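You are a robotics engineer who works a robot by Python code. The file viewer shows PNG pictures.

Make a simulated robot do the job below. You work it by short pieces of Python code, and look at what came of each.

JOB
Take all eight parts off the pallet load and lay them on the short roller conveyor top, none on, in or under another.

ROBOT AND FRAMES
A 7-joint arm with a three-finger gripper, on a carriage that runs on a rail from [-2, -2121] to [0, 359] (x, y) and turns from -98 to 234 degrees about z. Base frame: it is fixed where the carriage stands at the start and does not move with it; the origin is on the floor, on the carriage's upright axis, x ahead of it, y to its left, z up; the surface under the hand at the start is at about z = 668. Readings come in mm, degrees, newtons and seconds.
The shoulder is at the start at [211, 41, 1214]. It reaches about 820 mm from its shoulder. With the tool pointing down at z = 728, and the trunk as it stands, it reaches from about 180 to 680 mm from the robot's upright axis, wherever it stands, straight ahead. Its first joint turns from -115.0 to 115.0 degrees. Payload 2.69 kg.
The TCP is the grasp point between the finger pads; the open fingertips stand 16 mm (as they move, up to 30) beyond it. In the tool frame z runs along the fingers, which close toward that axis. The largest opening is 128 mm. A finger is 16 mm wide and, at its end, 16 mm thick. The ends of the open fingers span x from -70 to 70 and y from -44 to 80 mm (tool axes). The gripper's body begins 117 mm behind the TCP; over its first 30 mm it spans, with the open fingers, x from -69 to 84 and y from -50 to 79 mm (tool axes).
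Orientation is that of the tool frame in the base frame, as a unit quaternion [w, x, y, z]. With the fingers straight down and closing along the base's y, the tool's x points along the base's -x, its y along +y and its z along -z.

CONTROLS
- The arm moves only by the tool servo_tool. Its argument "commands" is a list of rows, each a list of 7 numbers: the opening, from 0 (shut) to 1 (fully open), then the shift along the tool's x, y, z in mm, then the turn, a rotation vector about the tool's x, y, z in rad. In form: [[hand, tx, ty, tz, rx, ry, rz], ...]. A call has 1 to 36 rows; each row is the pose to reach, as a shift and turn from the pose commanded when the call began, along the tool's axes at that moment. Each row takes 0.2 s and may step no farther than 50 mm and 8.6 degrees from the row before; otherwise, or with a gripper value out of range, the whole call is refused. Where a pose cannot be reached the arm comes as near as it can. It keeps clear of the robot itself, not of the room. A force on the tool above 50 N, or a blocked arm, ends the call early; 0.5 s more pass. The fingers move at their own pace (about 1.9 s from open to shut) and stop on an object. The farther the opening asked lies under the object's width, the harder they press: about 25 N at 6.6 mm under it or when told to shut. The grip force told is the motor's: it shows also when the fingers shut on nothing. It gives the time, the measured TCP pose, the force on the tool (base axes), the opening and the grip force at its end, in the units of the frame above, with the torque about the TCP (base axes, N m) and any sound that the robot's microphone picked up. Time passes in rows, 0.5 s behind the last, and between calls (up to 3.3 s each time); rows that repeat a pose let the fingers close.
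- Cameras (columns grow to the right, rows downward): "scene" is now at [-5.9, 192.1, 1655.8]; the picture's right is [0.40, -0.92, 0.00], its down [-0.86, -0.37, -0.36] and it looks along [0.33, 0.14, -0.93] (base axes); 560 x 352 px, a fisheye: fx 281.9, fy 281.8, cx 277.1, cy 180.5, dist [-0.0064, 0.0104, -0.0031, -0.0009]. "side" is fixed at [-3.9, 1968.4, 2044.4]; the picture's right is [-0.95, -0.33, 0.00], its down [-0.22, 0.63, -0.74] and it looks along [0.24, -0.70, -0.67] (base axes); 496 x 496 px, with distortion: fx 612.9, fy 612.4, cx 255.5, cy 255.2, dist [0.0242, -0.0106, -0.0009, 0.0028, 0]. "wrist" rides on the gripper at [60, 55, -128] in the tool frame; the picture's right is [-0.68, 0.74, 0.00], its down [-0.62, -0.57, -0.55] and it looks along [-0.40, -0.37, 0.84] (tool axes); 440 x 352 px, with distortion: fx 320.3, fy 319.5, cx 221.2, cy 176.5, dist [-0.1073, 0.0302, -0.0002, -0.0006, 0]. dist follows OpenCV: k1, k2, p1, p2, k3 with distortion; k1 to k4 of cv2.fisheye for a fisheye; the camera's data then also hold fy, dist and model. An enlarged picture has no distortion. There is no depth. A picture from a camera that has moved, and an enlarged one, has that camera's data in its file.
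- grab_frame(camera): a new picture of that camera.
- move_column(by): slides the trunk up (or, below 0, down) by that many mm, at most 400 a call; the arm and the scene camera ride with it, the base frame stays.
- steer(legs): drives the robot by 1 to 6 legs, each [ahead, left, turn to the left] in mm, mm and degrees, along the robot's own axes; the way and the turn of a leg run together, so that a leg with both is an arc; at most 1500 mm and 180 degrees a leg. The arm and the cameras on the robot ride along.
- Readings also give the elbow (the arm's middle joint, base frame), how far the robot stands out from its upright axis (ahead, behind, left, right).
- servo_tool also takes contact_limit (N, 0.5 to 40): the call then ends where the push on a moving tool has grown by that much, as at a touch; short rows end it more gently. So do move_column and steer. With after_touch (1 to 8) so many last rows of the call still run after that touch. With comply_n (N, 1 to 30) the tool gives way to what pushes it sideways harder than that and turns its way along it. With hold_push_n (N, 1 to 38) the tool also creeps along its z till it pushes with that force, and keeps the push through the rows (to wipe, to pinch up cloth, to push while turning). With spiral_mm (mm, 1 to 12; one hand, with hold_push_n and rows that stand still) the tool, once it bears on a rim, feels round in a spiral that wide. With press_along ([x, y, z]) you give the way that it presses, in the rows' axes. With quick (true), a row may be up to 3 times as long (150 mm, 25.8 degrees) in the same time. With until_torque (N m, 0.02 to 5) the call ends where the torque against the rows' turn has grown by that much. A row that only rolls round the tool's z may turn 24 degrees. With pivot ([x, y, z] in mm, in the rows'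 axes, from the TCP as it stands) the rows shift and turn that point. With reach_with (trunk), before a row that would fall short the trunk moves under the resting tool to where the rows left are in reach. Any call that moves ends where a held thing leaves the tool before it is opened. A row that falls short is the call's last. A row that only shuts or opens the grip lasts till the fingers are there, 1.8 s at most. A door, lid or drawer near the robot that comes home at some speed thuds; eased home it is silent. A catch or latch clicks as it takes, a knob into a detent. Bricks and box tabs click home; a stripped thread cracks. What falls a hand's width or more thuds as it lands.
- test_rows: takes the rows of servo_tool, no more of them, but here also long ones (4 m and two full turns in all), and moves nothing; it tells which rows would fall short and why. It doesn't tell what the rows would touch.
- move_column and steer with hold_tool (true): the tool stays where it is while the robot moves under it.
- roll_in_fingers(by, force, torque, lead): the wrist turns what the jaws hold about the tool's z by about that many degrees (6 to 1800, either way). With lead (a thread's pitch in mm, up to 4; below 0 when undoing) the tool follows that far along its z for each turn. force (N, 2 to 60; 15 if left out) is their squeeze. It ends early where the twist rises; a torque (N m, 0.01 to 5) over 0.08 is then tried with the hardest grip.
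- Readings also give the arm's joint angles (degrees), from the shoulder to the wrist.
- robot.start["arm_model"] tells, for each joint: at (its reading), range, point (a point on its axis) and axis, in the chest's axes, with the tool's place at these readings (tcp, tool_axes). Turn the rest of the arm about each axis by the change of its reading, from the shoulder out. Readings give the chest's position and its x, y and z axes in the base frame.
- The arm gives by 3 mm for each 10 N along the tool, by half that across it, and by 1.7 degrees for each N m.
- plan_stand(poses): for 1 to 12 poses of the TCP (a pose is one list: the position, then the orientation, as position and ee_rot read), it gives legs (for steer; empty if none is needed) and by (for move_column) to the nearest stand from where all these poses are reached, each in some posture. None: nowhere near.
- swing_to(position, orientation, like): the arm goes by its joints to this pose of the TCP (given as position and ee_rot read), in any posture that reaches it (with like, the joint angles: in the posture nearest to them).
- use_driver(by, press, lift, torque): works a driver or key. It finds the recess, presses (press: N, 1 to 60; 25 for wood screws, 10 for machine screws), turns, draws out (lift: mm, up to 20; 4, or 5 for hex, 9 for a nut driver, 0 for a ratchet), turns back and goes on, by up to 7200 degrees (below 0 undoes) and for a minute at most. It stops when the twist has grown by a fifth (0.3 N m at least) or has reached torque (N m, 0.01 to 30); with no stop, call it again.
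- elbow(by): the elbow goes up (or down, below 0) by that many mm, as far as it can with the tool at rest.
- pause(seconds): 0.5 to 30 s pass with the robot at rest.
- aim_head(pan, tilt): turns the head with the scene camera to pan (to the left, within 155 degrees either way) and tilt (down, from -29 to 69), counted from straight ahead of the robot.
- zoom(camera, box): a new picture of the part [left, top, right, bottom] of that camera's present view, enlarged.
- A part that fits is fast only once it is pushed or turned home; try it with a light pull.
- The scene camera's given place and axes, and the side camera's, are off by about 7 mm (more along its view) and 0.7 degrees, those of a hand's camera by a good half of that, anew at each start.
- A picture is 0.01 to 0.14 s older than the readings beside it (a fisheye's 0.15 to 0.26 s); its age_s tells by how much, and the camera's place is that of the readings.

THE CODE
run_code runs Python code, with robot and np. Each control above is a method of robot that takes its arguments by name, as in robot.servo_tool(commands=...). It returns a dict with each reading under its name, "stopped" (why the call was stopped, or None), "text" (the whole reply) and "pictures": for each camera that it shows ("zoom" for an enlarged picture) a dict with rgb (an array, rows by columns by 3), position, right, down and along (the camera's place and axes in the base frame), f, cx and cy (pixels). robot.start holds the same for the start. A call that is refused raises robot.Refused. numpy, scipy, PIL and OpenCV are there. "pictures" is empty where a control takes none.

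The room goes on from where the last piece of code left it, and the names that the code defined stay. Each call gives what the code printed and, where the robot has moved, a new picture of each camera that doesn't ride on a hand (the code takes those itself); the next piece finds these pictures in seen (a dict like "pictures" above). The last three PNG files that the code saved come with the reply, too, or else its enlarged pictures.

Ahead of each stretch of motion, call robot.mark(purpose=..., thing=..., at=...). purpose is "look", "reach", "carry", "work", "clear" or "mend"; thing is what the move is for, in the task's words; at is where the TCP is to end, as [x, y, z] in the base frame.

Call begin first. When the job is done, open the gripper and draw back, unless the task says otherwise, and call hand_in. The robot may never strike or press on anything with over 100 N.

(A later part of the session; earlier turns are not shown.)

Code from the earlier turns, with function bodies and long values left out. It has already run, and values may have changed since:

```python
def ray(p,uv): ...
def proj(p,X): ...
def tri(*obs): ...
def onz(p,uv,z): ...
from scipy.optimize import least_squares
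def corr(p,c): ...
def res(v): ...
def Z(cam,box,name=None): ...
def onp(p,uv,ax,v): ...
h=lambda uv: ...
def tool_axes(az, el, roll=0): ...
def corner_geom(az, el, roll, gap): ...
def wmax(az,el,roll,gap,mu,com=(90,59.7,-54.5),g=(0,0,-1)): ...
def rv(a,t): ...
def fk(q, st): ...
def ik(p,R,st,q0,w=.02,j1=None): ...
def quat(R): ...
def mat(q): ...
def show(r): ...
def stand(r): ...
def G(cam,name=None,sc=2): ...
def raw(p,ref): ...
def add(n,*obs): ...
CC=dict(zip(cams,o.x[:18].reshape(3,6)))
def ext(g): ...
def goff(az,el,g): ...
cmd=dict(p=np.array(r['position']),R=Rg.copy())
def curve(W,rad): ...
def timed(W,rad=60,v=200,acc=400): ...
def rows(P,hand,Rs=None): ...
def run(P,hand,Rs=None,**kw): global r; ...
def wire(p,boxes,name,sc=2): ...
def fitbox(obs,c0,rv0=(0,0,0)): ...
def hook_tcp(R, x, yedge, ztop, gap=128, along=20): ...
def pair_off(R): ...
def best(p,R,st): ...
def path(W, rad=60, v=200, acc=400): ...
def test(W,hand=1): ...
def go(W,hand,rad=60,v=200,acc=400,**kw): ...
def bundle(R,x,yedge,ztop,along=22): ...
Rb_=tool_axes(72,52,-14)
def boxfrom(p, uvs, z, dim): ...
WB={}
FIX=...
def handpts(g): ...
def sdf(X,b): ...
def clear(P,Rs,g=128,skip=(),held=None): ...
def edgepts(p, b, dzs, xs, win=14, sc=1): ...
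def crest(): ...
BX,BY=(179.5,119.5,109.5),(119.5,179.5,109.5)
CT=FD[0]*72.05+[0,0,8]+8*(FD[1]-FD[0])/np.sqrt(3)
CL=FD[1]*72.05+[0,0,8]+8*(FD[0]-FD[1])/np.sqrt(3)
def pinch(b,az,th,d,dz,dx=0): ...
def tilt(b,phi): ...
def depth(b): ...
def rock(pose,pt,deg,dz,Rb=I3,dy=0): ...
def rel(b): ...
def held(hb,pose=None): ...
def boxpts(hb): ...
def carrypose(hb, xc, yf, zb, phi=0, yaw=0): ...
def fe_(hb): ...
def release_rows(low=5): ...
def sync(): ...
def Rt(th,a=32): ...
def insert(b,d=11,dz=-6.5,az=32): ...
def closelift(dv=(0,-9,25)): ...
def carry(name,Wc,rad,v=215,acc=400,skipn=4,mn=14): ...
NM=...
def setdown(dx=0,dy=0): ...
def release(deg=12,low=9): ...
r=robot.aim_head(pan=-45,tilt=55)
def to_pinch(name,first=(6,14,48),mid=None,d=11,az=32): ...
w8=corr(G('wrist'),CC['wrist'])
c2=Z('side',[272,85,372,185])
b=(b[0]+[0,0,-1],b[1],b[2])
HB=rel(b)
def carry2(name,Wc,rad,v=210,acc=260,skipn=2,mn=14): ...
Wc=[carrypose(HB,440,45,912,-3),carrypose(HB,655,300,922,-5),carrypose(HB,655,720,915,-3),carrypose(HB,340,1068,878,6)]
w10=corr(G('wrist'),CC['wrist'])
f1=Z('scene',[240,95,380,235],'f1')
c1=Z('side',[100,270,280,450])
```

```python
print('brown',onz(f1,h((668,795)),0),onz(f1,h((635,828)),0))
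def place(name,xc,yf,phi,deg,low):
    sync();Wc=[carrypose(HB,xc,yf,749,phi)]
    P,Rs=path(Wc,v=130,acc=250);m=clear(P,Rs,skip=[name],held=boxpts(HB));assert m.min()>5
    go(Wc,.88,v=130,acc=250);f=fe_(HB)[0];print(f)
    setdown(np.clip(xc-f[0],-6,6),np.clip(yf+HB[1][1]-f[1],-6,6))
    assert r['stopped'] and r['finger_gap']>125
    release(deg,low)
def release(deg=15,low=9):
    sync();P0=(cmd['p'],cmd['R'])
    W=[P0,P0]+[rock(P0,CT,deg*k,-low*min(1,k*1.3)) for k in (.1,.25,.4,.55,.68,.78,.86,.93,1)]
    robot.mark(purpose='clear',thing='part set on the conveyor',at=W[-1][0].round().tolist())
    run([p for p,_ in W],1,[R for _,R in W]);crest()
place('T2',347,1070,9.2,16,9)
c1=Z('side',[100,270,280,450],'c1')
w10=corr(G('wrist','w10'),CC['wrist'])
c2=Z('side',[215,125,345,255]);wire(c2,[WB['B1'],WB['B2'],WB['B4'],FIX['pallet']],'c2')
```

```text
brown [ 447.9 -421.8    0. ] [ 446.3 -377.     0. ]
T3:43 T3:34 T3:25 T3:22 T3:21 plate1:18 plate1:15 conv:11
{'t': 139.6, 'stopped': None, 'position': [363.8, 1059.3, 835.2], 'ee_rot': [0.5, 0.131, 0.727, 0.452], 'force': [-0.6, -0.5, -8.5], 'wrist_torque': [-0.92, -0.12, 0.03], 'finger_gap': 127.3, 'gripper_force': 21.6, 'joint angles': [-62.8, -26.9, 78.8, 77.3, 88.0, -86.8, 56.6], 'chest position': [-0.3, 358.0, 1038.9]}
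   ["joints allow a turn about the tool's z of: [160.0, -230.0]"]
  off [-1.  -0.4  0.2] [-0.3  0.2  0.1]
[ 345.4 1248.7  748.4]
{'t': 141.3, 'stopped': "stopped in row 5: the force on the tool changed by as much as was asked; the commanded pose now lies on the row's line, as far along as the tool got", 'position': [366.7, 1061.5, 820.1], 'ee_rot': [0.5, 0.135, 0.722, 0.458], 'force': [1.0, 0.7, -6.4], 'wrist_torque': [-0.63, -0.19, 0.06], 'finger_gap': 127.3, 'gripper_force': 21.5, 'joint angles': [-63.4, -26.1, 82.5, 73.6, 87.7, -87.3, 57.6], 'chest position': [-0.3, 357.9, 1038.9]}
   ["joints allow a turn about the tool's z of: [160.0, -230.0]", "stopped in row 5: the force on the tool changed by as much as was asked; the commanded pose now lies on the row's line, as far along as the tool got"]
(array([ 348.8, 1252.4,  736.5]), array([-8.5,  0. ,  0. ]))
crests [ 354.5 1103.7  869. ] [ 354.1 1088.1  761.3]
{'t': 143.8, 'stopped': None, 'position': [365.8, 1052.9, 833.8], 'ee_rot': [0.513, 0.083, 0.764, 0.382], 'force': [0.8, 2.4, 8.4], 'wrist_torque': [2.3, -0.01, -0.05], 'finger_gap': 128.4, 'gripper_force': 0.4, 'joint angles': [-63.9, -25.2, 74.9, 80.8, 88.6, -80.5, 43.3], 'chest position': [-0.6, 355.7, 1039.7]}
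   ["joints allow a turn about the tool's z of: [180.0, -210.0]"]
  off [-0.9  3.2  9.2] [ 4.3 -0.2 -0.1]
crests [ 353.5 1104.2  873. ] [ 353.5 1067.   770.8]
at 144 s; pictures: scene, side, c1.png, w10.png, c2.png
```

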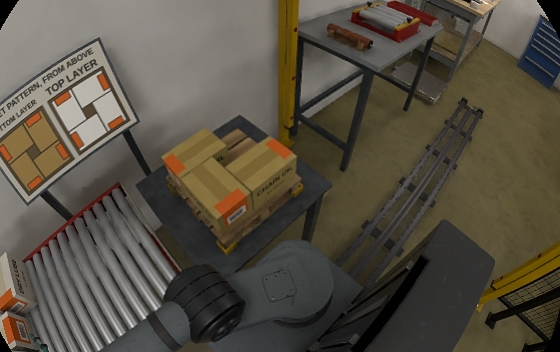

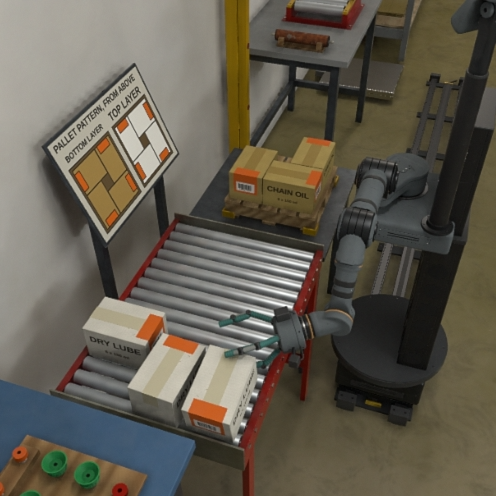

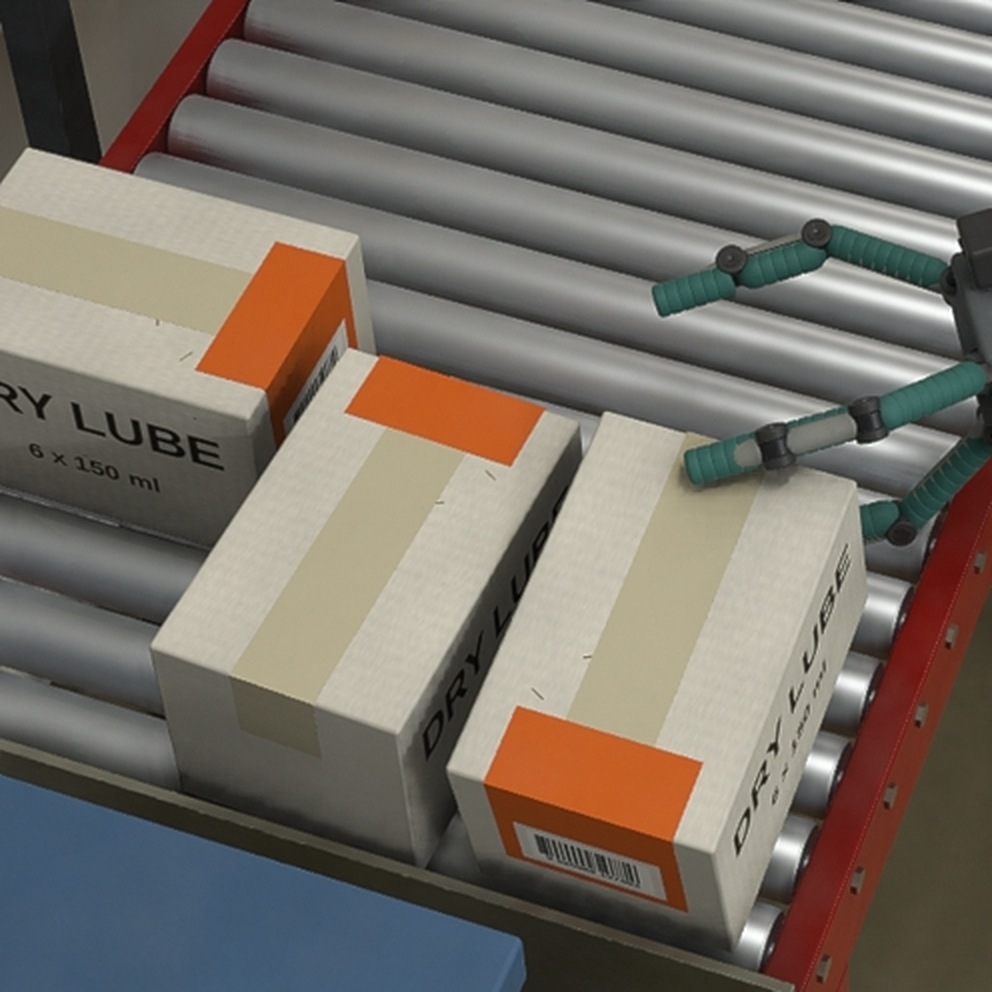

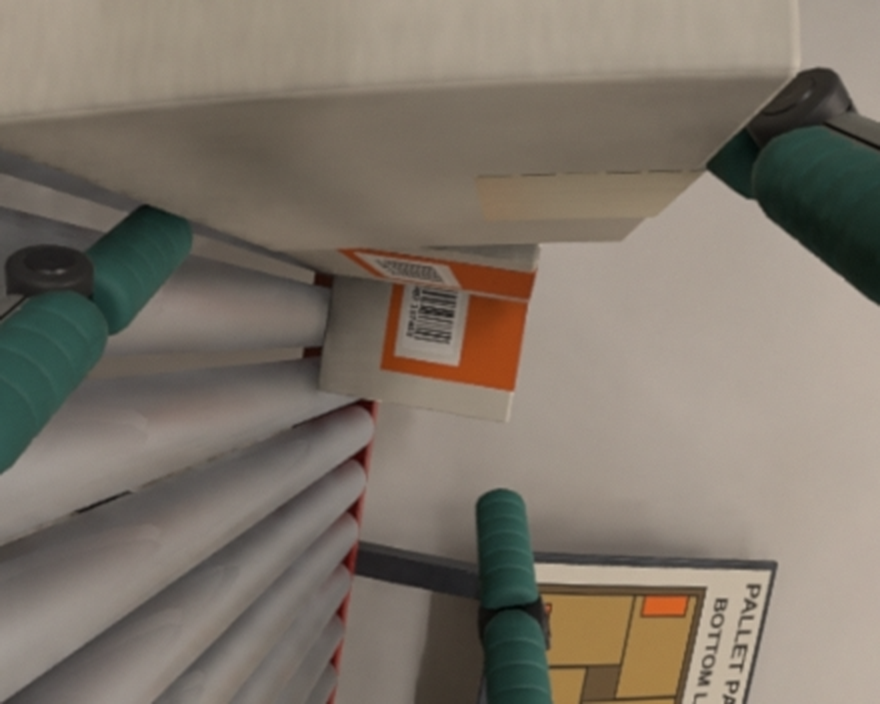

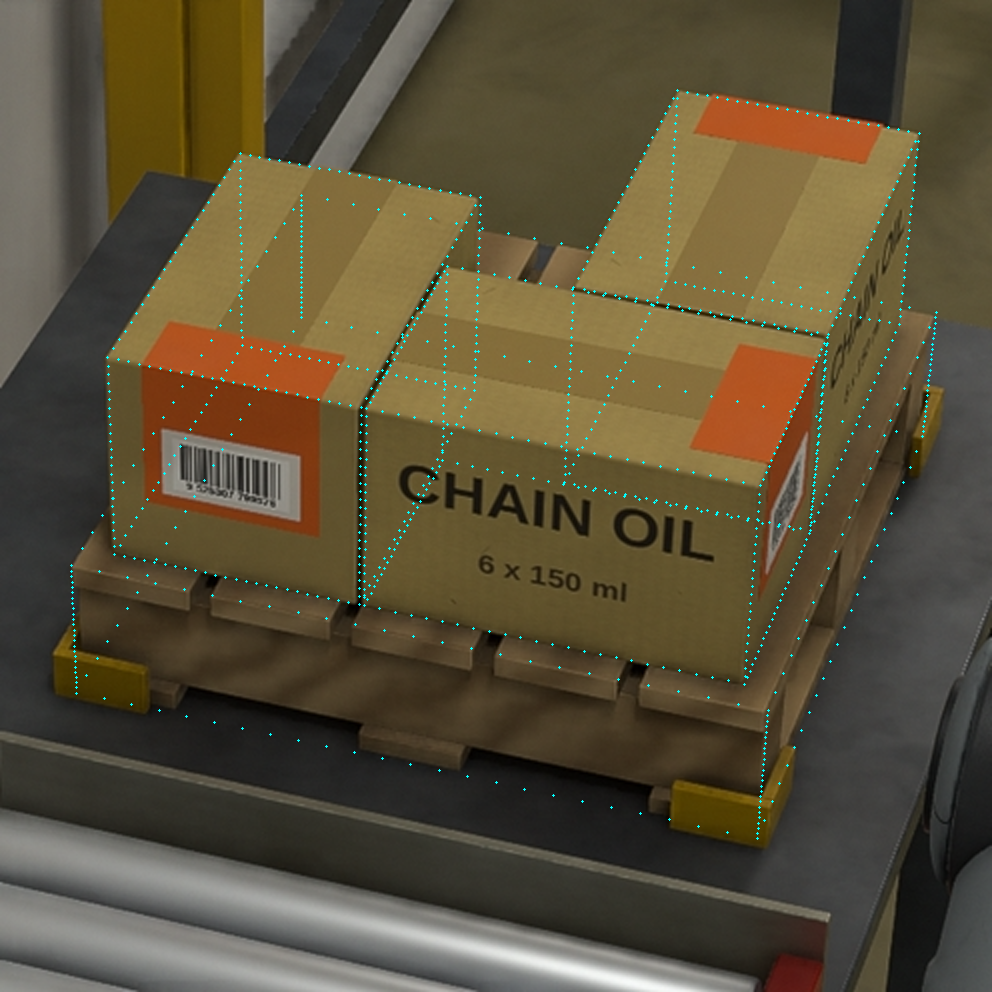

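```python
def finish():
    P0=(cmd['p'],cmd['R'])
    W=[rock(P0,CT,1,-1.5),rock(P0,CT,2,-3),rock(P0,CT,3,-3.5)]
    run([p for p,_ in W],1,[R for _,R in W]);crest()
finish()
c1=Z('side',[100,290,280,470],'c1')
```

```text
{'t': 145.3, 'stopped': None, 'position': [366.1, 1047.6, 822.9], 'ee_rot': [0.517, 0.047, 0.789, 0.329], 'force': [-0.2, 0.6, 0.8], 'wrist_torque': [-0.01, 0.0, -0.02], 'finger_gap': 127.9, 'gripper_force': 0.1, 'joint angles': [-65.1, -23.6, 73.1, 81.8, 90.1, -76.2, 33.2], 'chest position': [1.0, 356.6, 1040.2]}
   ["joints allow a turn about the tool's z of: [190.0, -200.0]"]
  off [-0.6 -0.3 -1.1] [-0.6 -0.2  0.1]
crests [ 353.7 1103.8  854.7] [ 353.7 1052.9  758.6]
at 145 s; pictures: scene, side, c1.png
```

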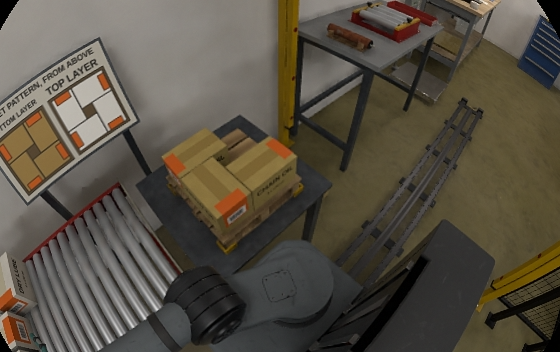

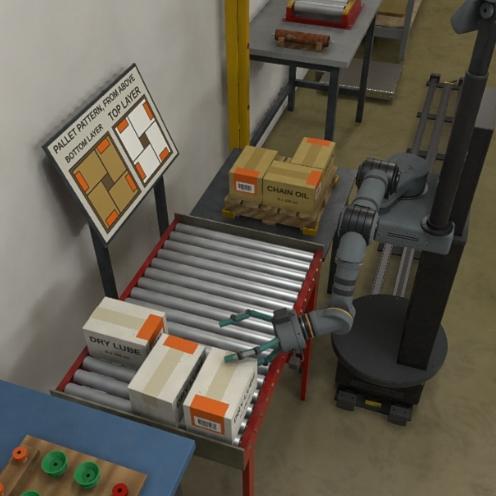

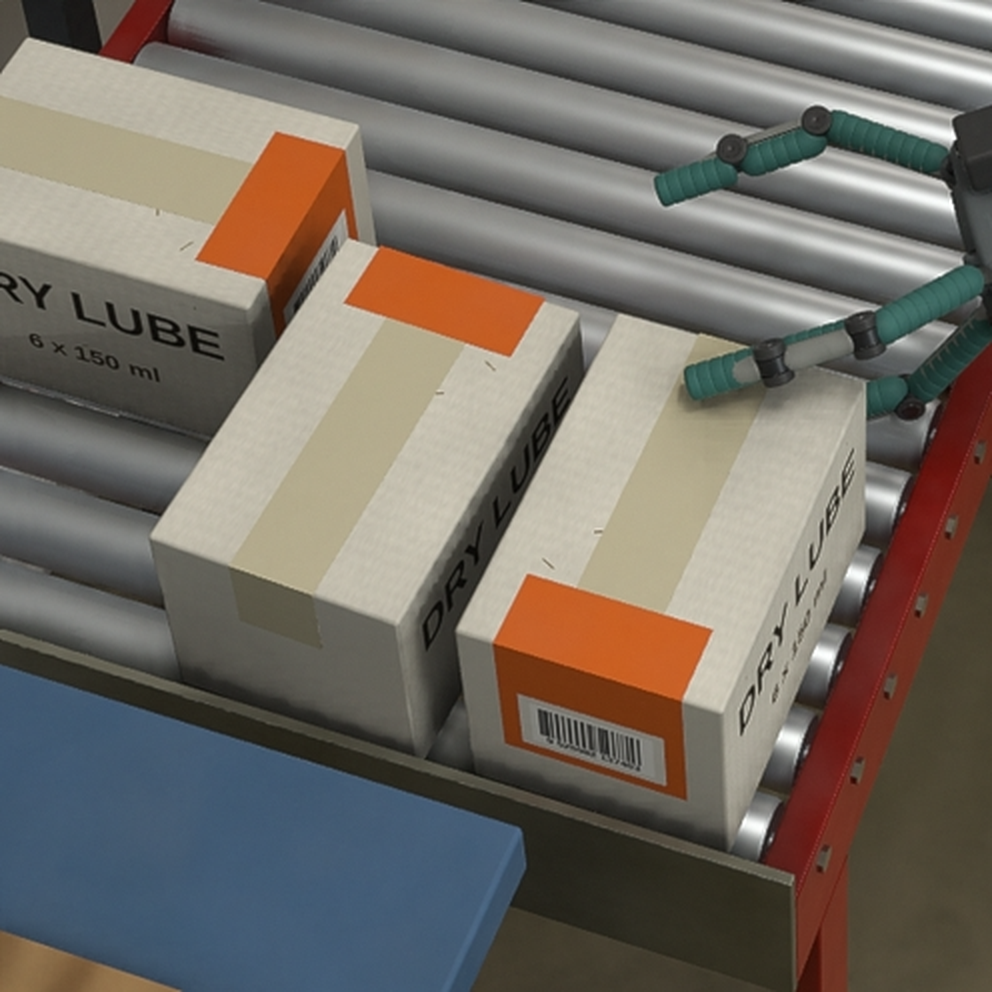

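```python
WB['T2']=boxfrom(c1,{'++':(457,630),'-+':(724,714),'--':(866,380),'+-':(618,313)},847.5,BY)
WB['T3']=boxfrom(c1,{'++':(151,538),'-+':(398,626),'--':(580,312),'+-':(350,239)},847.5,BY)
NM.update(B1='first bottom part',B4='second bottom part',B2='third bottom part')
def to_hook(name,a_,Rk,via,first=(-5,-40,50)):
    sync()
    Wp=[(cmd['p']+first,cmd['R']),via,(a_+[12,60,35],Rk),(a_,Rk)]
    P,Rs=path(Wp,rad=[30,150,50],v=235,acc=450);m=clear(P,Rs,np.clip(128-(np.arange(len(P))-6)*13,2,128));assert m[2:-2].min()>14
    robot.mark(purpose='reach',thing=NM[name]+', to draw it to the edge',at=a_.round().tolist())
    go(Wp,lambda P:np.where(np.arange(len(P))<4,1.,0),rad=[30,150,50],v=235,acc=450);sync()
to_hook('B4',bundle(Rb_,577,349.5+15,850,15),Rb_,(np.array([590,740,925]),tool_axes(52,33,-25)))
robot.mark(purpose='work',thing=NM['B4']+', drawn to an overhang',at=bundle(Rb_,579,183,850,15).round().tolist())
go([(bundle(Rb_,578,255,850,15),Rb_)],0,v=80,acc=200)
c2=Z('side',[215,115,345,245]);wire(c2,[WB['B1'],WB['B2'],FIX['pallet']],'c2')
w10=corr(G('wrist'),CC['wrist']);wire(w10,[FIX['pallet']],'w10')
```

```text
[ 290.4 1078.7  847.5] yaw -0.4 res 0.9
[ 425.4 1083.4  847.5] yaw -3.0 res 1.0
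conv:8 conv:29 conv:48 conv:58 conv:66 conv:74 conv:82 conv:93 conv:104 conv:115 conv:123 conv:131 conv:136 conv:140 conv:142 plate0:139 B4:127 B4:115 B4:81 B4:41 B4:16 B4:8
{'t': 150.2, 'stopped': None, 'position': [575.2, 371.5, 864.6], 'ee_rot': [0.089, 0.033, 0.945, 0.313], 'force': [-0.2, 0.0, 0.2], 'wrist_torque': [0.05, 0.04, 0.01], 'finger_gap': 2.4, 'gripper_force': 25.1, 'joint angles': [32.0, -19.7, 32.0, 115.9, -106.7, -52.9, 138.3], 'chest position': [1.1, 356.6, 1040.2]}
   ["joints allow a turn about the tool's z of: [30.0, -360.0]"]
  off [-0.1  1.  -0.8] [0.  0.1 0. ]
{'t': 152.3, 'stopped': None, 'position': [576.2, 261.0, 868.2], 'ee_rot': [0.088, 0.033, 0.945, 0.315], 'force': [-0.4, 3.7, 2.9], 'wrist_torque': [0.05, 0.03, 0.0], 'finger_gap': 2.4, 'gripper_force': 25.0, 'joint angles': [38.6, -12.4, 37.4, 103.3, -114.7, -66.1, 143.2], 'chest position': [0.7, 357.1, 1040.2]}
   ["joints allow a turn about the tool's z of: [30.0, -360.0]"]
  off [-0.1  0.   2.8] [0.2 0.2 0.1]
at 152 s; pictures: scene, side, c2.png, w10.png
```

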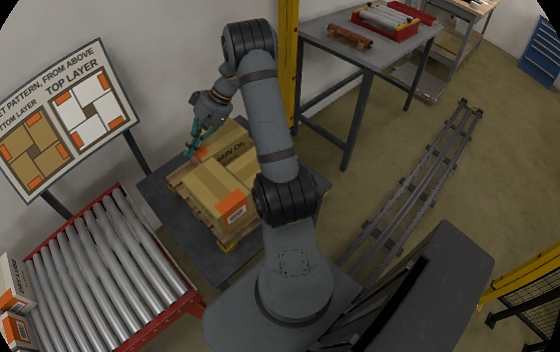

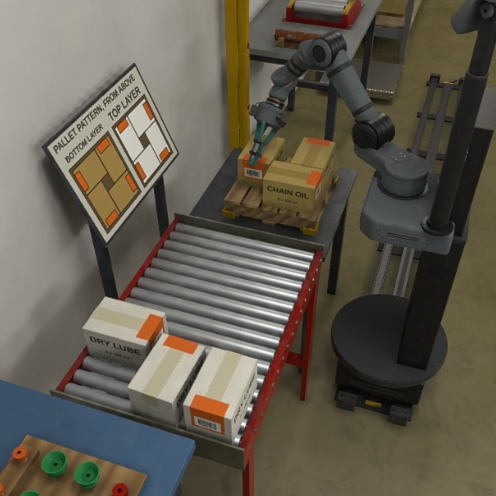

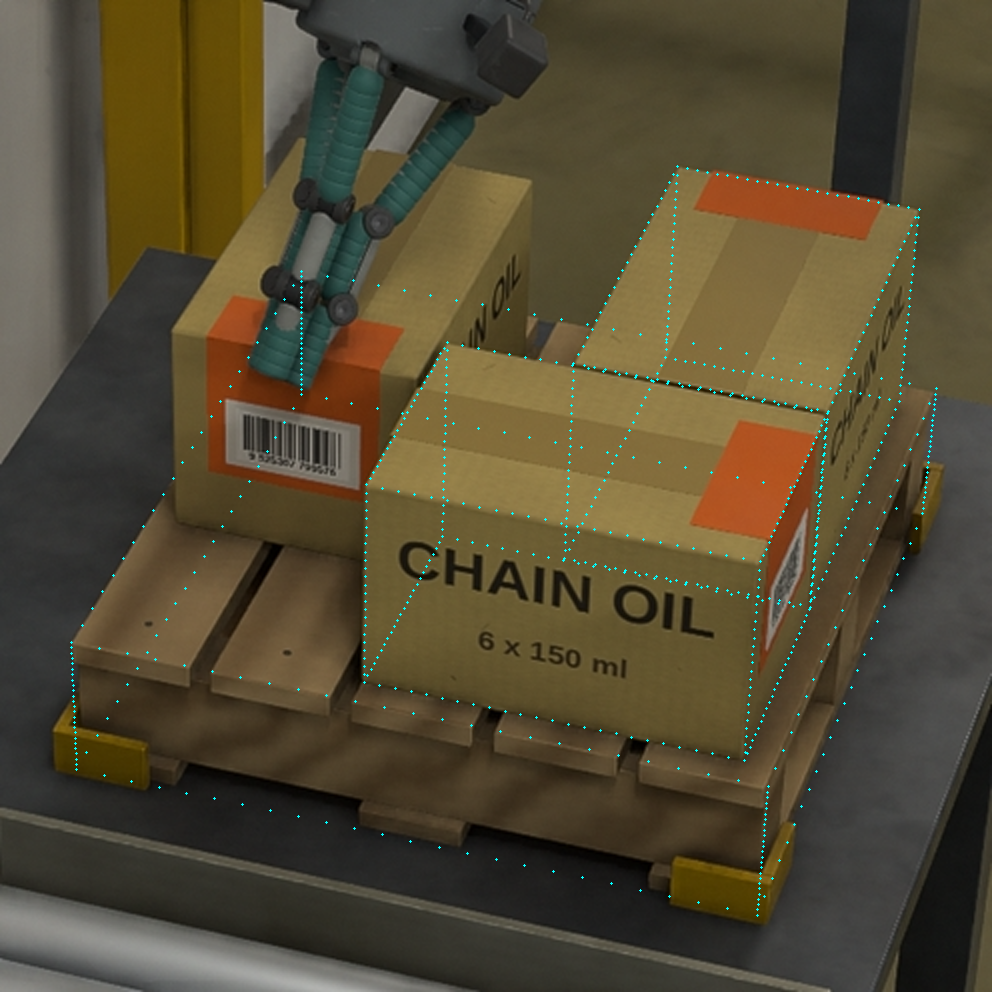

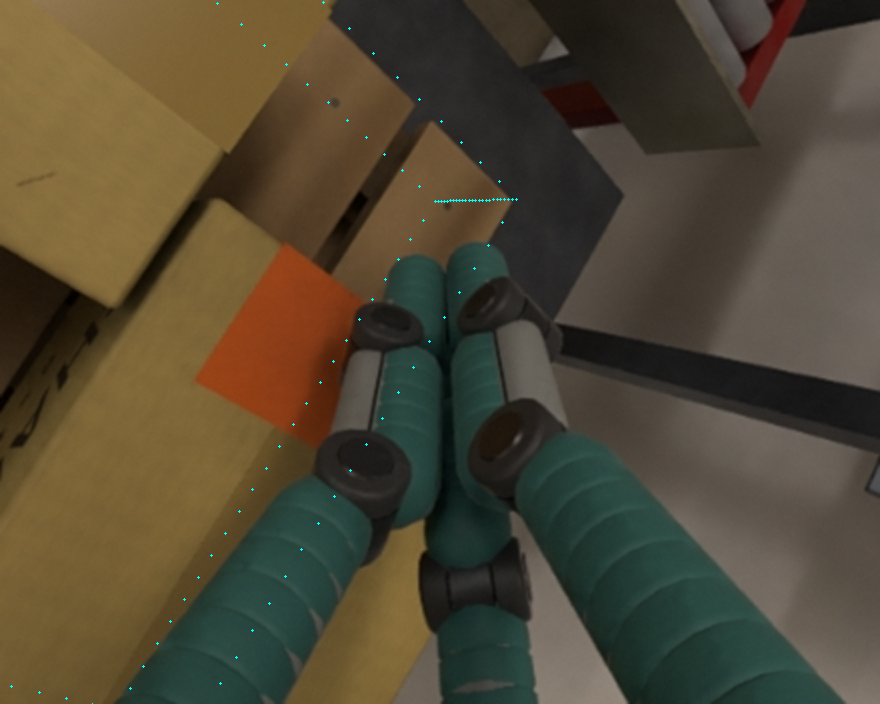

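```python
b=boxfrom(c2,{'++':(173,330),'--':(533,181),'+-':(301,139)},850,BY)
yf=(b[0]+b[2]@[60,0,0])[1]-1;lag=yf+179.5-255;print(yf,lag);assert 70<yf<90
go([(cmd['p']+[1,-(yf-9),0],Rb_)],0,v=80,acc=200)
assert abs(r['force'][1])<8
WB['B4']=(b[0]+[1,-(yf-9)-1,0],b[1],b[2])
a_=bundle(Rb_,411,349.5+14,850,15)
Wp=[(cmd['p']+[0,60,25],Rb_),(bundle(Rb_,545,385,872,15),Rb_),(a_+[20,18,2],Rb_),(a_,Rb_)]
P,Rs=path(Wp,rad=[40,70,20],v=200);m=clear(P,Rs,2.5);assert m[1:].min()>6
robot.mark(purpose='reach',thing='near row of the bottom layer, to draw it to the edge',at=a_.round().tolist())
go(Wp,0,rad=[40,70,20],v=200);sync()
e_=bundle(Rb_,411,9+299-lag-2,850,15)
robot.mark(purpose='work',thing='near row of the bottom layer, drawn to an overhang',at=e_.round().tolist())
go([(e_,Rb_)],0,v=60,acc=180)
c2=Z('side',[225,105,355,235]);wire(c2,[FIX['pallet']],'c2')
```

```text
[516.2  83.5 850. ] yaw -0.5 res 0.7
81.94338857233679 6.443388572336801
{'t': 154.0, 'stopped': None, 'position': [575.4, 190.9, 868.8], 'ee_rot': [0.088, 0.033, 0.944, 0.315], 'force': [0.3, 5.7, 5.5], 'wrist_torque': [0.11, 0.02, 0.01], 'finger_gap': 2.4, 'gripper_force': 25.0, 'joint angles': [42.0, -7.9, 43.3, 90.7, -117.3, -76.7, 147.8], 'chest position': [-1.0, 357.7, 1039.4]}
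   ["joints allow a turn about the tool's z of: [20.0, -360.0]"]
  off [-1.9  2.9  3.4] [0.3 0.2 0.1]
B4:4 B4:20 B2:46 B2:44 B2:38 B2:29 B2:28 B2:30 B2:25 B2:20 B2:10 B2:7
{'t': 156.7, 'stopped': None, 'position': [408.7, 367.9, 866.7], 'ee_rot': [0.088, 0.034, 0.945, 0.314], 'force': [-0.4, 0.0, 0.3], 'wrist_torque': [-0.02, -0.03, 0.01], 'finger_gap': 2.4, 'gripper_force': 25.1, 'joint angles': [60.4, -55.3, 17.6, 146.9, -85.7, -43.2, 112.9], 'chest position': [-0.2, 356.1, 1038.7]}
   ["joints allow a turn about the tool's z of: [60.0, -260.0]"]
  off [-0.6 -1.6  1.3] [ 0.1  0.2 -0. ]
{'t': 158.5, 'stopped': None, 'position': [409.3, 311.2, 867.7], 'ee_rot': [0.089, 0.03, 0.944, 0.316], 'force': [0.0, 10.2, 6.9], 'wrist_torque': [0.2, -0.01, 0.0], 'finger_gap': 2.4, 'gripper_force': 24.9, 'joint angles': [74.0, -59.5, 22.2, 136.3, -99.3, -48.6, 122.1], 'chest position': [-1.5, 357.3, 1040.7]}
   ["joints allow a turn about the tool's z of: [60.0, -210.0]"]
  off [0.  5.7 2.3] [ 0.3 -0.   0.4]
at 159 s; pictures: scene, side, c2.png
```

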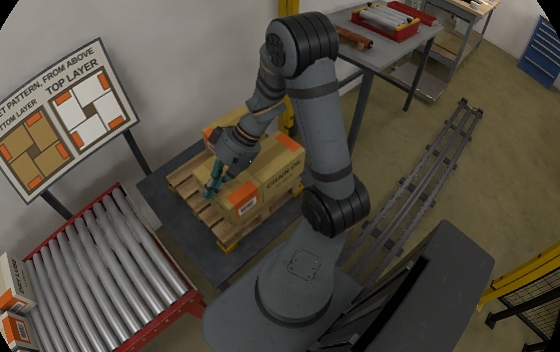

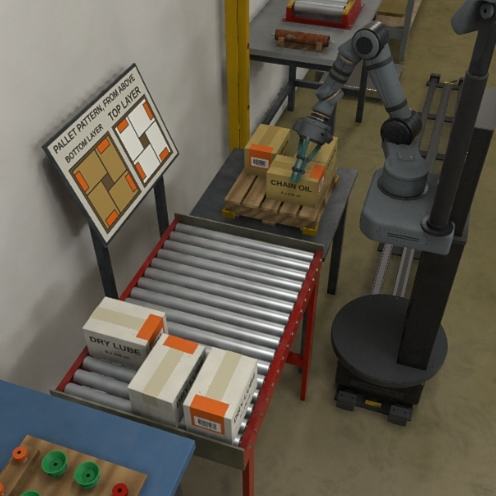

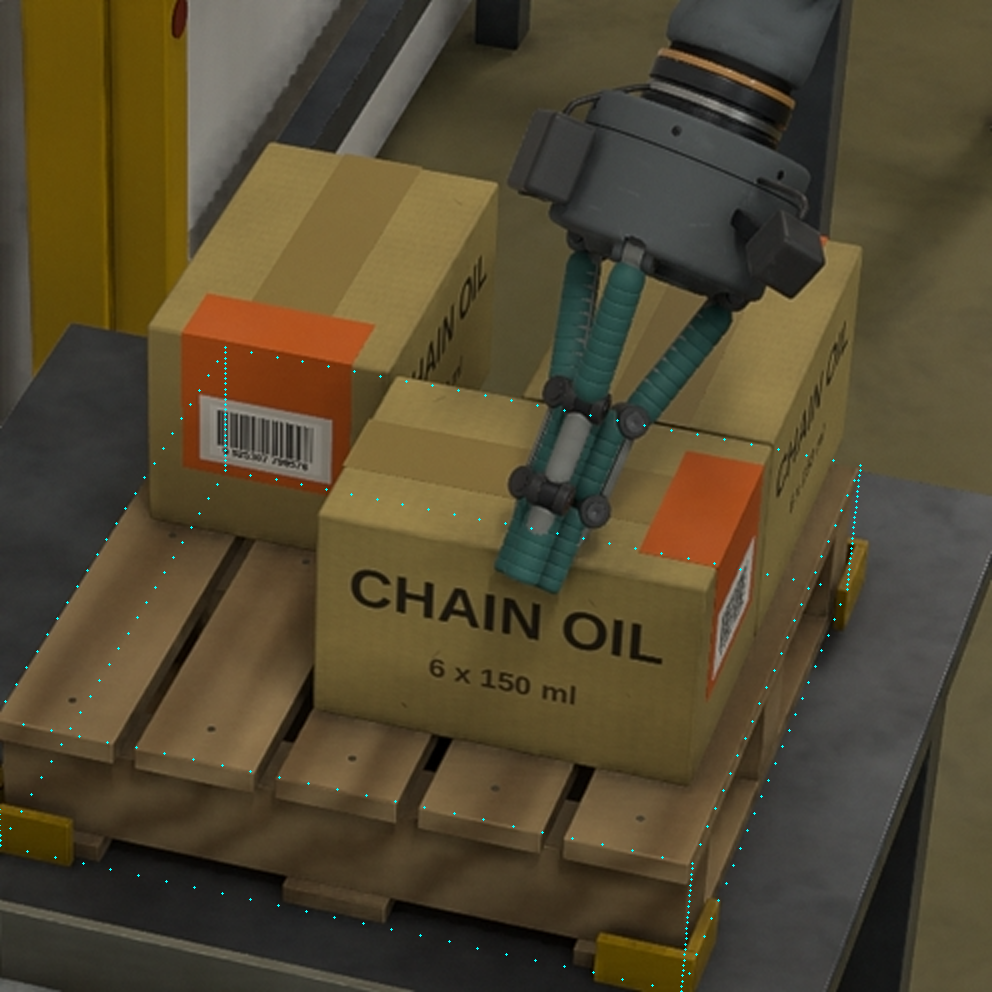

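```python
def sh(b,dy=-1.3): return (b[0]+[0,dy,0],b[1],b[2])
WB['B4']=sh(boxfrom(c2,{'++':(149,324),'--':(498,185),'+-':(272,142)},850,BY))
WB['B2']=sh(boxfrom(c2,{'++':(318,513),'-+':(704,590),'--':(770,444),'+-':(396,377)},850,BX))
WB['B1']=sh(boxfrom(c2,{'--':(861,247),'-+':(771,441),'++':(528,397)},850,BY))
b=WB['B1']
print(test([(cmd['p']+[6,14,55],cmd['R']),pinch(b,52,45,170,140,20),pinch(b,35,35,25,128),pinch(b,32,13,11,4),pinch(b,32,0,11,-6)]))
to_pinch('B1',first=(10,12,50),mid=pinch(b,52,45,170,140,20))
w8=corr(G('wrist'),CC['wrist']);wire(w8,[b,FIX['pallet']],'w8')
```

```text
[515.9  11.7 850. ] yaw -1.0 res 1.5
[335.  192.4 850. ] yaw -0.1 res 1.3
[334.2  10.7 850. ] yaw 0.1 res 2.3
every row is in reach
B2:-0 B2:22 B2:38 B2:47 B2:49 B2:50 B2:51 B1:52 B1:54 B1:53 B1:49 B1:43 B1:34 B1:29 B1:28 B1:26 B1:21 B1:16 B1:11 B1:7 B1:4
{'t': 163.1, 'stopped': None, 'position': [410.7, -24.8, 808.7], 'ee_rot': [0.509, 0.111, 0.739, 0.428], 'force': [0.4, 0.2, -0.4], 'wrist_torque': [-0.02, -0.02, -0.01], 'finger_gap': 128.0, 'gripper_force': 0.0, 'joint angles': [92.6, -19.8, 79.9, 83.6, -71.5, -105.9, 98.2], 'chest position': [0.3, 356.8, 1039.1]}
   ["joints allow a turn about the tool's z of: [70.0, -130.0]"]
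  off [ 0.4  0.7 -0.1] [-0.2 -0.3  0.1]
crests [398.   21.4 853.7] [398.7  -3.4 747.7]
at 163 s; pictures: scene, side, w8.png
```

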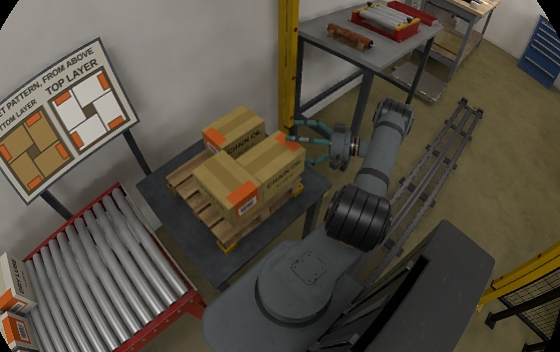

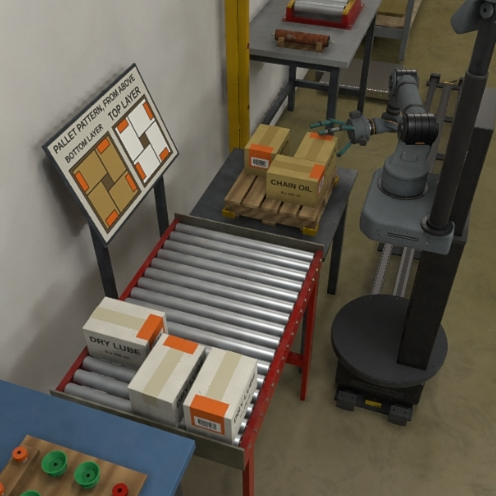

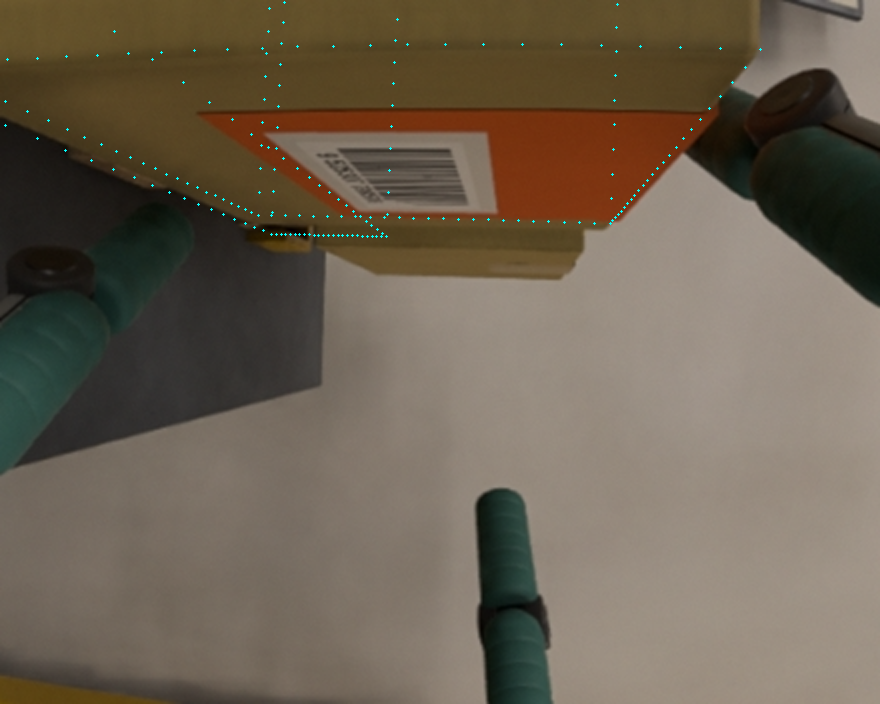

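```python
def nudge(b,p,F):
    o=least_squares(lambda v:np.concatenate([proj(p,b[0]+v+b[2]@np.array(x,float))[0]-h(uv) for x,uv in F]+[v*[.5,.05,.2]]),np.zeros(3));print('nudge',o.x.round(1),o.fun.std().round(1));return (b[0]+o.x,b[1],b[2])
b=WB['B1']=nudge(b,w8,[((18,-.3,-75),(197,112)),((18,-.3,0),(720,111)),((101.5,-.3,0),(615,222)),((101.5,-.3,-75),(346,220))])
insert(b,d=11,dz=-7)
w8=corr(G('wrist'),CC['wrist']);wire(w8,[b],'w8')
c2=Z('side',[272,105,372,205]);wire(c2,[b],'c2')
```

```text
nudge [-3.5 -2.6 -0.3] 1.6
{'t': 165.2, 'stopped': None, 'position': [407.2, -15.4, 793.8], 'ee_rot': [0.489, 0.172, 0.686, 0.51], 'force': [0.2, -0.8, 8.9], 'wrist_torque': [0.11, 0.27, -0.05], 'finger_gap': 128.0, 'gripper_force': 0.4, 'joint angles': [89.8, -15.7, 88.9, 76.2, -67.0, -115.3, 113.2], 'chest position': [-1.1, 356.8, 1039.3]}
   ["joints allow a turn about the tool's z of: [60.0, -160.0]"]
  off [0.5 1.2 4.7] [-0.1  0.2 -0. ]
crests [395.   19.2 848.4] [394.6  19.6 739.6]
depths [64.4 12.3 -1.4] [  64.    12.6 -110.2]
at 165 s; pictures: scene, side, w8.png, c2.png
```

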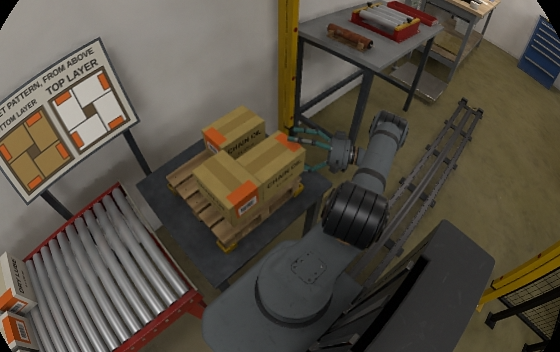

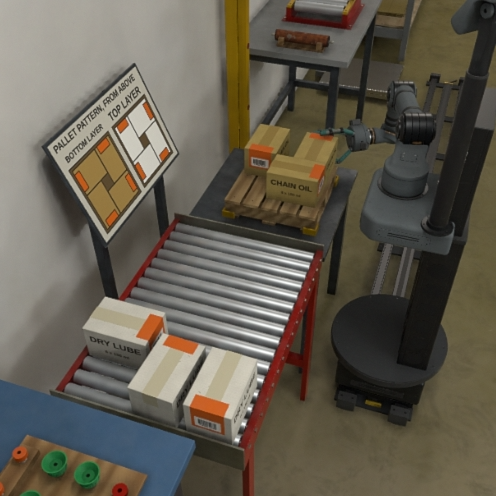

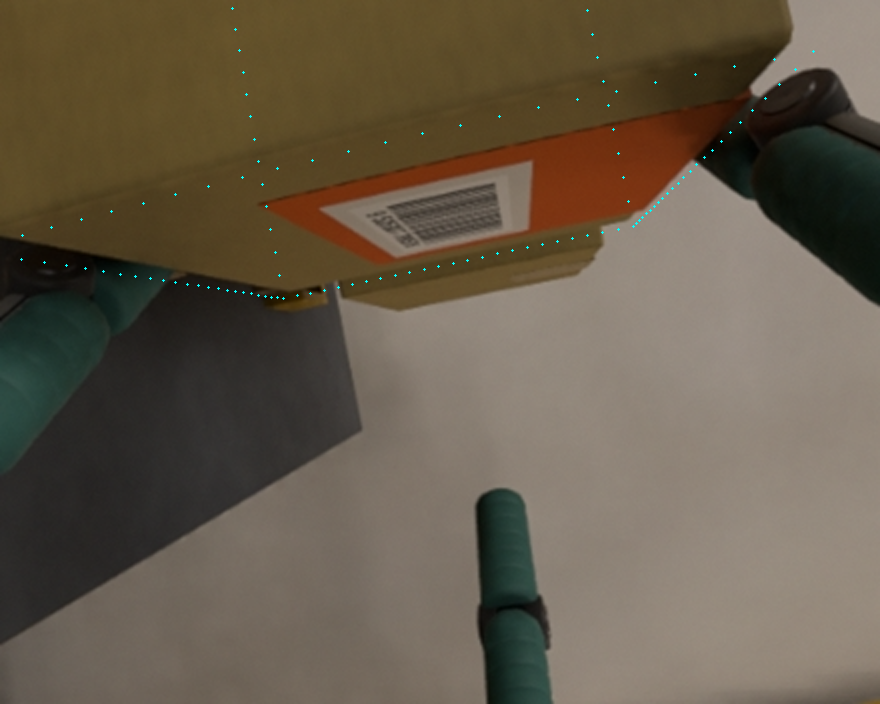

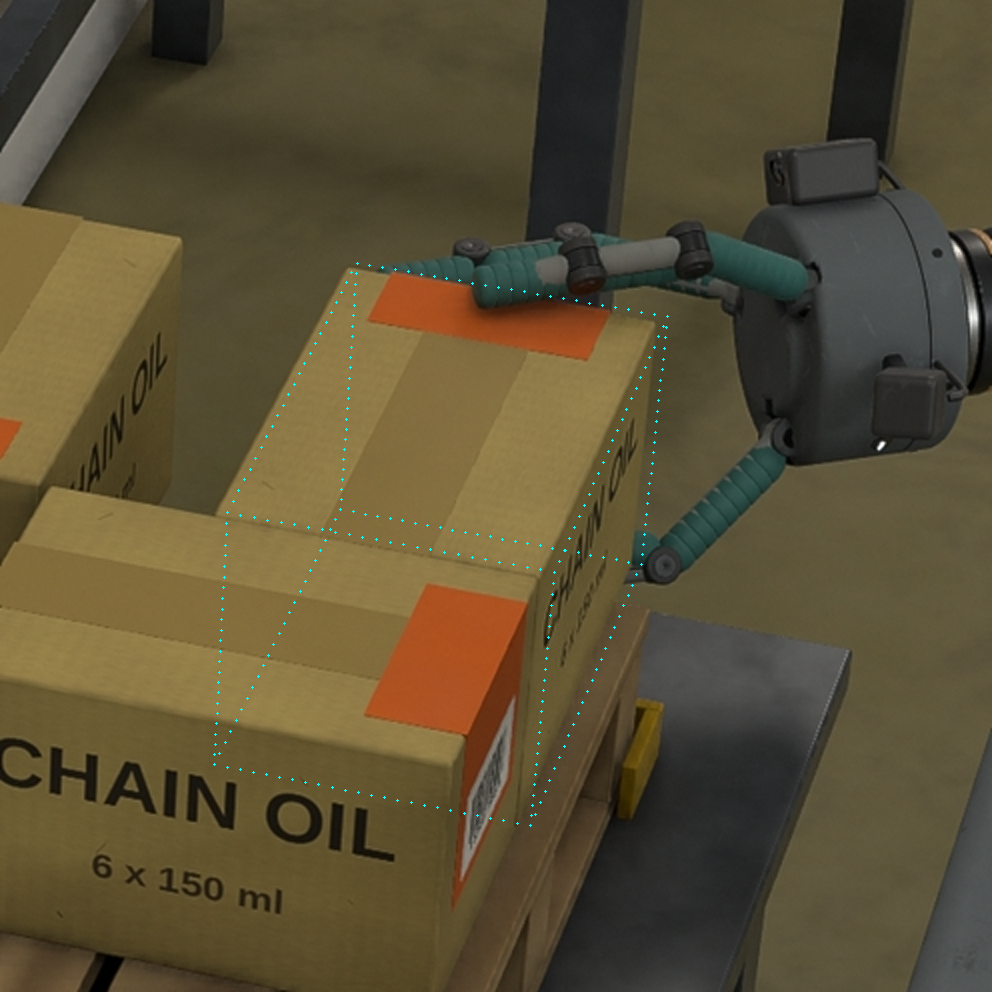

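```python
b=WB['B1']=(b[0]+[3,2.5,0],b[1],b[2])
def deepen(a1,a2):
    P0=(cmd['p'],cmd['R'])
    W=[rock(P0,CL,0,5),rock(P0,CL,a1*.5,8),rock(P0,CL,a1,8)]
    W+=[rock(W[-1],CT,0,-4.5),rock(W[-1],CT,-a2*.4,-7.5),rock(W[-1],CT,-a2,-7.5)]
    run([p for p,_ in W],1,[R for _,R in W]);crest();depth(b)
deepen(2.0,1.5)
w8=corr(G('wrist'),CC['wrist']);wire(w8,[b],'w8')
b=(b[0]+[0,0,-1],b[1],b[2]);HB=rel(b)
robot.mark(purpose='carry',thing=NM['B1'],at=carrypose(HB,487,845,738,9)[0].round().tolist())
closelift((0,-9,25));print(fe_(HB))
w10=corr(G('wrist'),CC['wrist']);wire(w10,[held(HB)],'w10')
```

```text
{'t': 166.7, 'stopped': None, 'position': [406.5, -14.8, 794.5], 'ee_rot': [0.493, 0.171, 0.687, 0.506], 'force': [-0.3, -4.5, 10.1], 'wrist_torque': [0.39, 0.03, 0.01], 'finger_gap': 128.0, 'gripper_force': 0.5, 'joint angles': [90.0, -15.9, 88.2, 78.0, -67.1, -114.4, 110.9], 'chest position': [-1.1, 356.3, 1039.6]}
   ["joints allow a turn about the tool's z of: [60.0, -160.0]"]
  off [-0.2 -1.6  4.6] [-0.1 -0.  -0.4]
crests [394.3  20.3 848.7] [394.4  19.8 739.9]
depths [60.7 10.9 -1. ] [  60.8   10.3 -109.8]
{'t': 169.1, 'stopped': None, 'position': [408.3, -22.9, 816.3], 'ee_rot': [0.493, 0.17, 0.689, 0.504], 'force': [-1.6, -0.1, -10.1], 'wrist_torque': [-1.12, -0.09, 0.09], 'finger_gap': 127.5, 'gripper_force': 22.1, 'joint angles': [89.9, -15.5, 84.2, 80.4, -67.0, -114.9, 112.5], 'chest position': [-0.7, 356.2, 1038.5]}
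   ["joints allow a turn about the tool's z of: [60.0, -160.0]"]
  off [ 1.6 -0.7  1.4] [-0.4  0.  -0.4]
(array([394.6, 180.5, 759.9]), array([-0.3,  0.1,  0.2]))
at 169 s; pictures: scene, side, w8.png, w10.png
```

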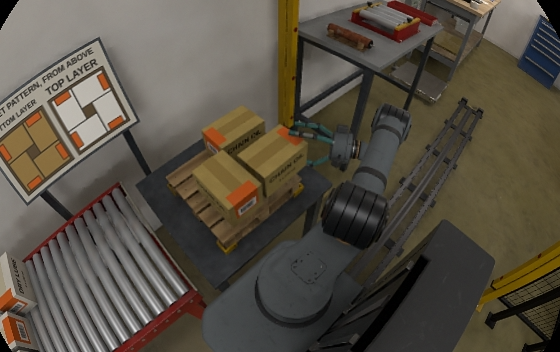

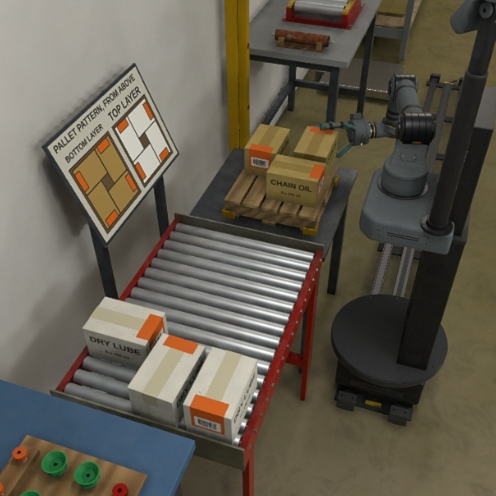

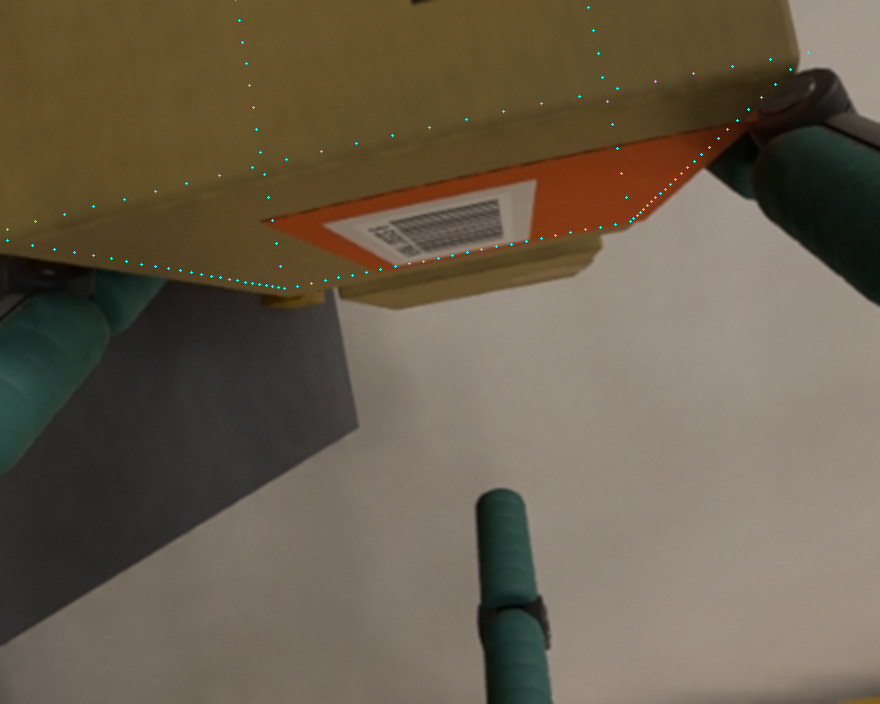

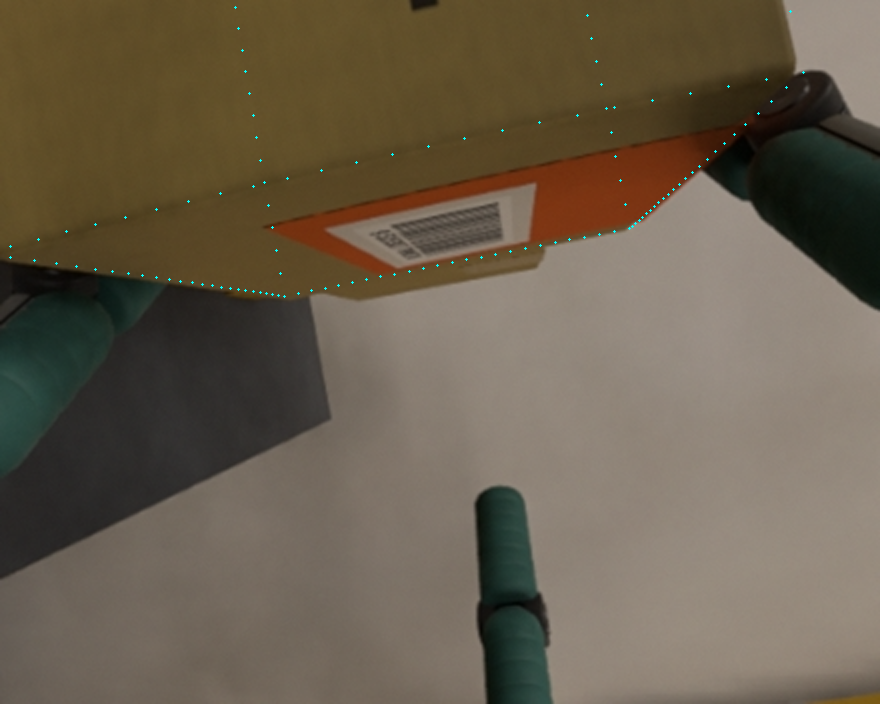

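```python
robot.mark(purpose='carry',thing=NM['B1'],at=carrypose(HB,685,796,738,9)[0].round().tolist())
Wc=[carrypose(HB,395,-2,935,-5),carrypose(HB,660,270,940,-8),carrypose(HB,685,560,915,-5),carrypose(HB,685,785,800,5)]
carry2('B1',Wc,[50,170,130],v=175,acc=220,skipn=3,mn=10)
w10=corr(G('wrist'),CC['wrist']);wire(w10,[held(HB)],'w10')
```

```text
36
B2:9 B2:9 B2:10 B2:11 B2:28 B2:53 B2:70 B4:78 B4:74 B4:69 B4:66 B4:56 B4:45 B4:41 B4:39 B4:37 B4:43 B4:53 B2:50 B2:43 B2:35 B2:34 B2:33 B2:32 B2:31 B2:38 B2:55 sign:71 sign:70 sign:70 sign:70 sign:70 conv:66 conv:58 T1:49 T1:44
{'t': 177.5, 'stopped': None, 'position': [700.7, 765.1, 874.2], 'ee_rot': [0.498, 0.149, 0.709, 0.477], 'force': [-0.1, -0.4, -11.8], 'wrist_torque': [-1.19, -0.12, 0.0], 'finger_gap': 127.5, 'gripper_force': 22.2, 'joint angles': [2.6, -49.4, 68.8, 99.6, 42.9, -90.6, 79.1], 'chest position': [1.8, 356.5, 1039.3]}
   ["joints allow a turn about the tool's z of: [160.0, -250.0]"]
  off [ 2.6 -1.3  1.4] [0.1 0.2 0.4]
(array([686.1, 963.3, 801.8]), array([-4.9,  0.1,  0.4]))
at 178 s; pictures: scene, side, w10.png
```

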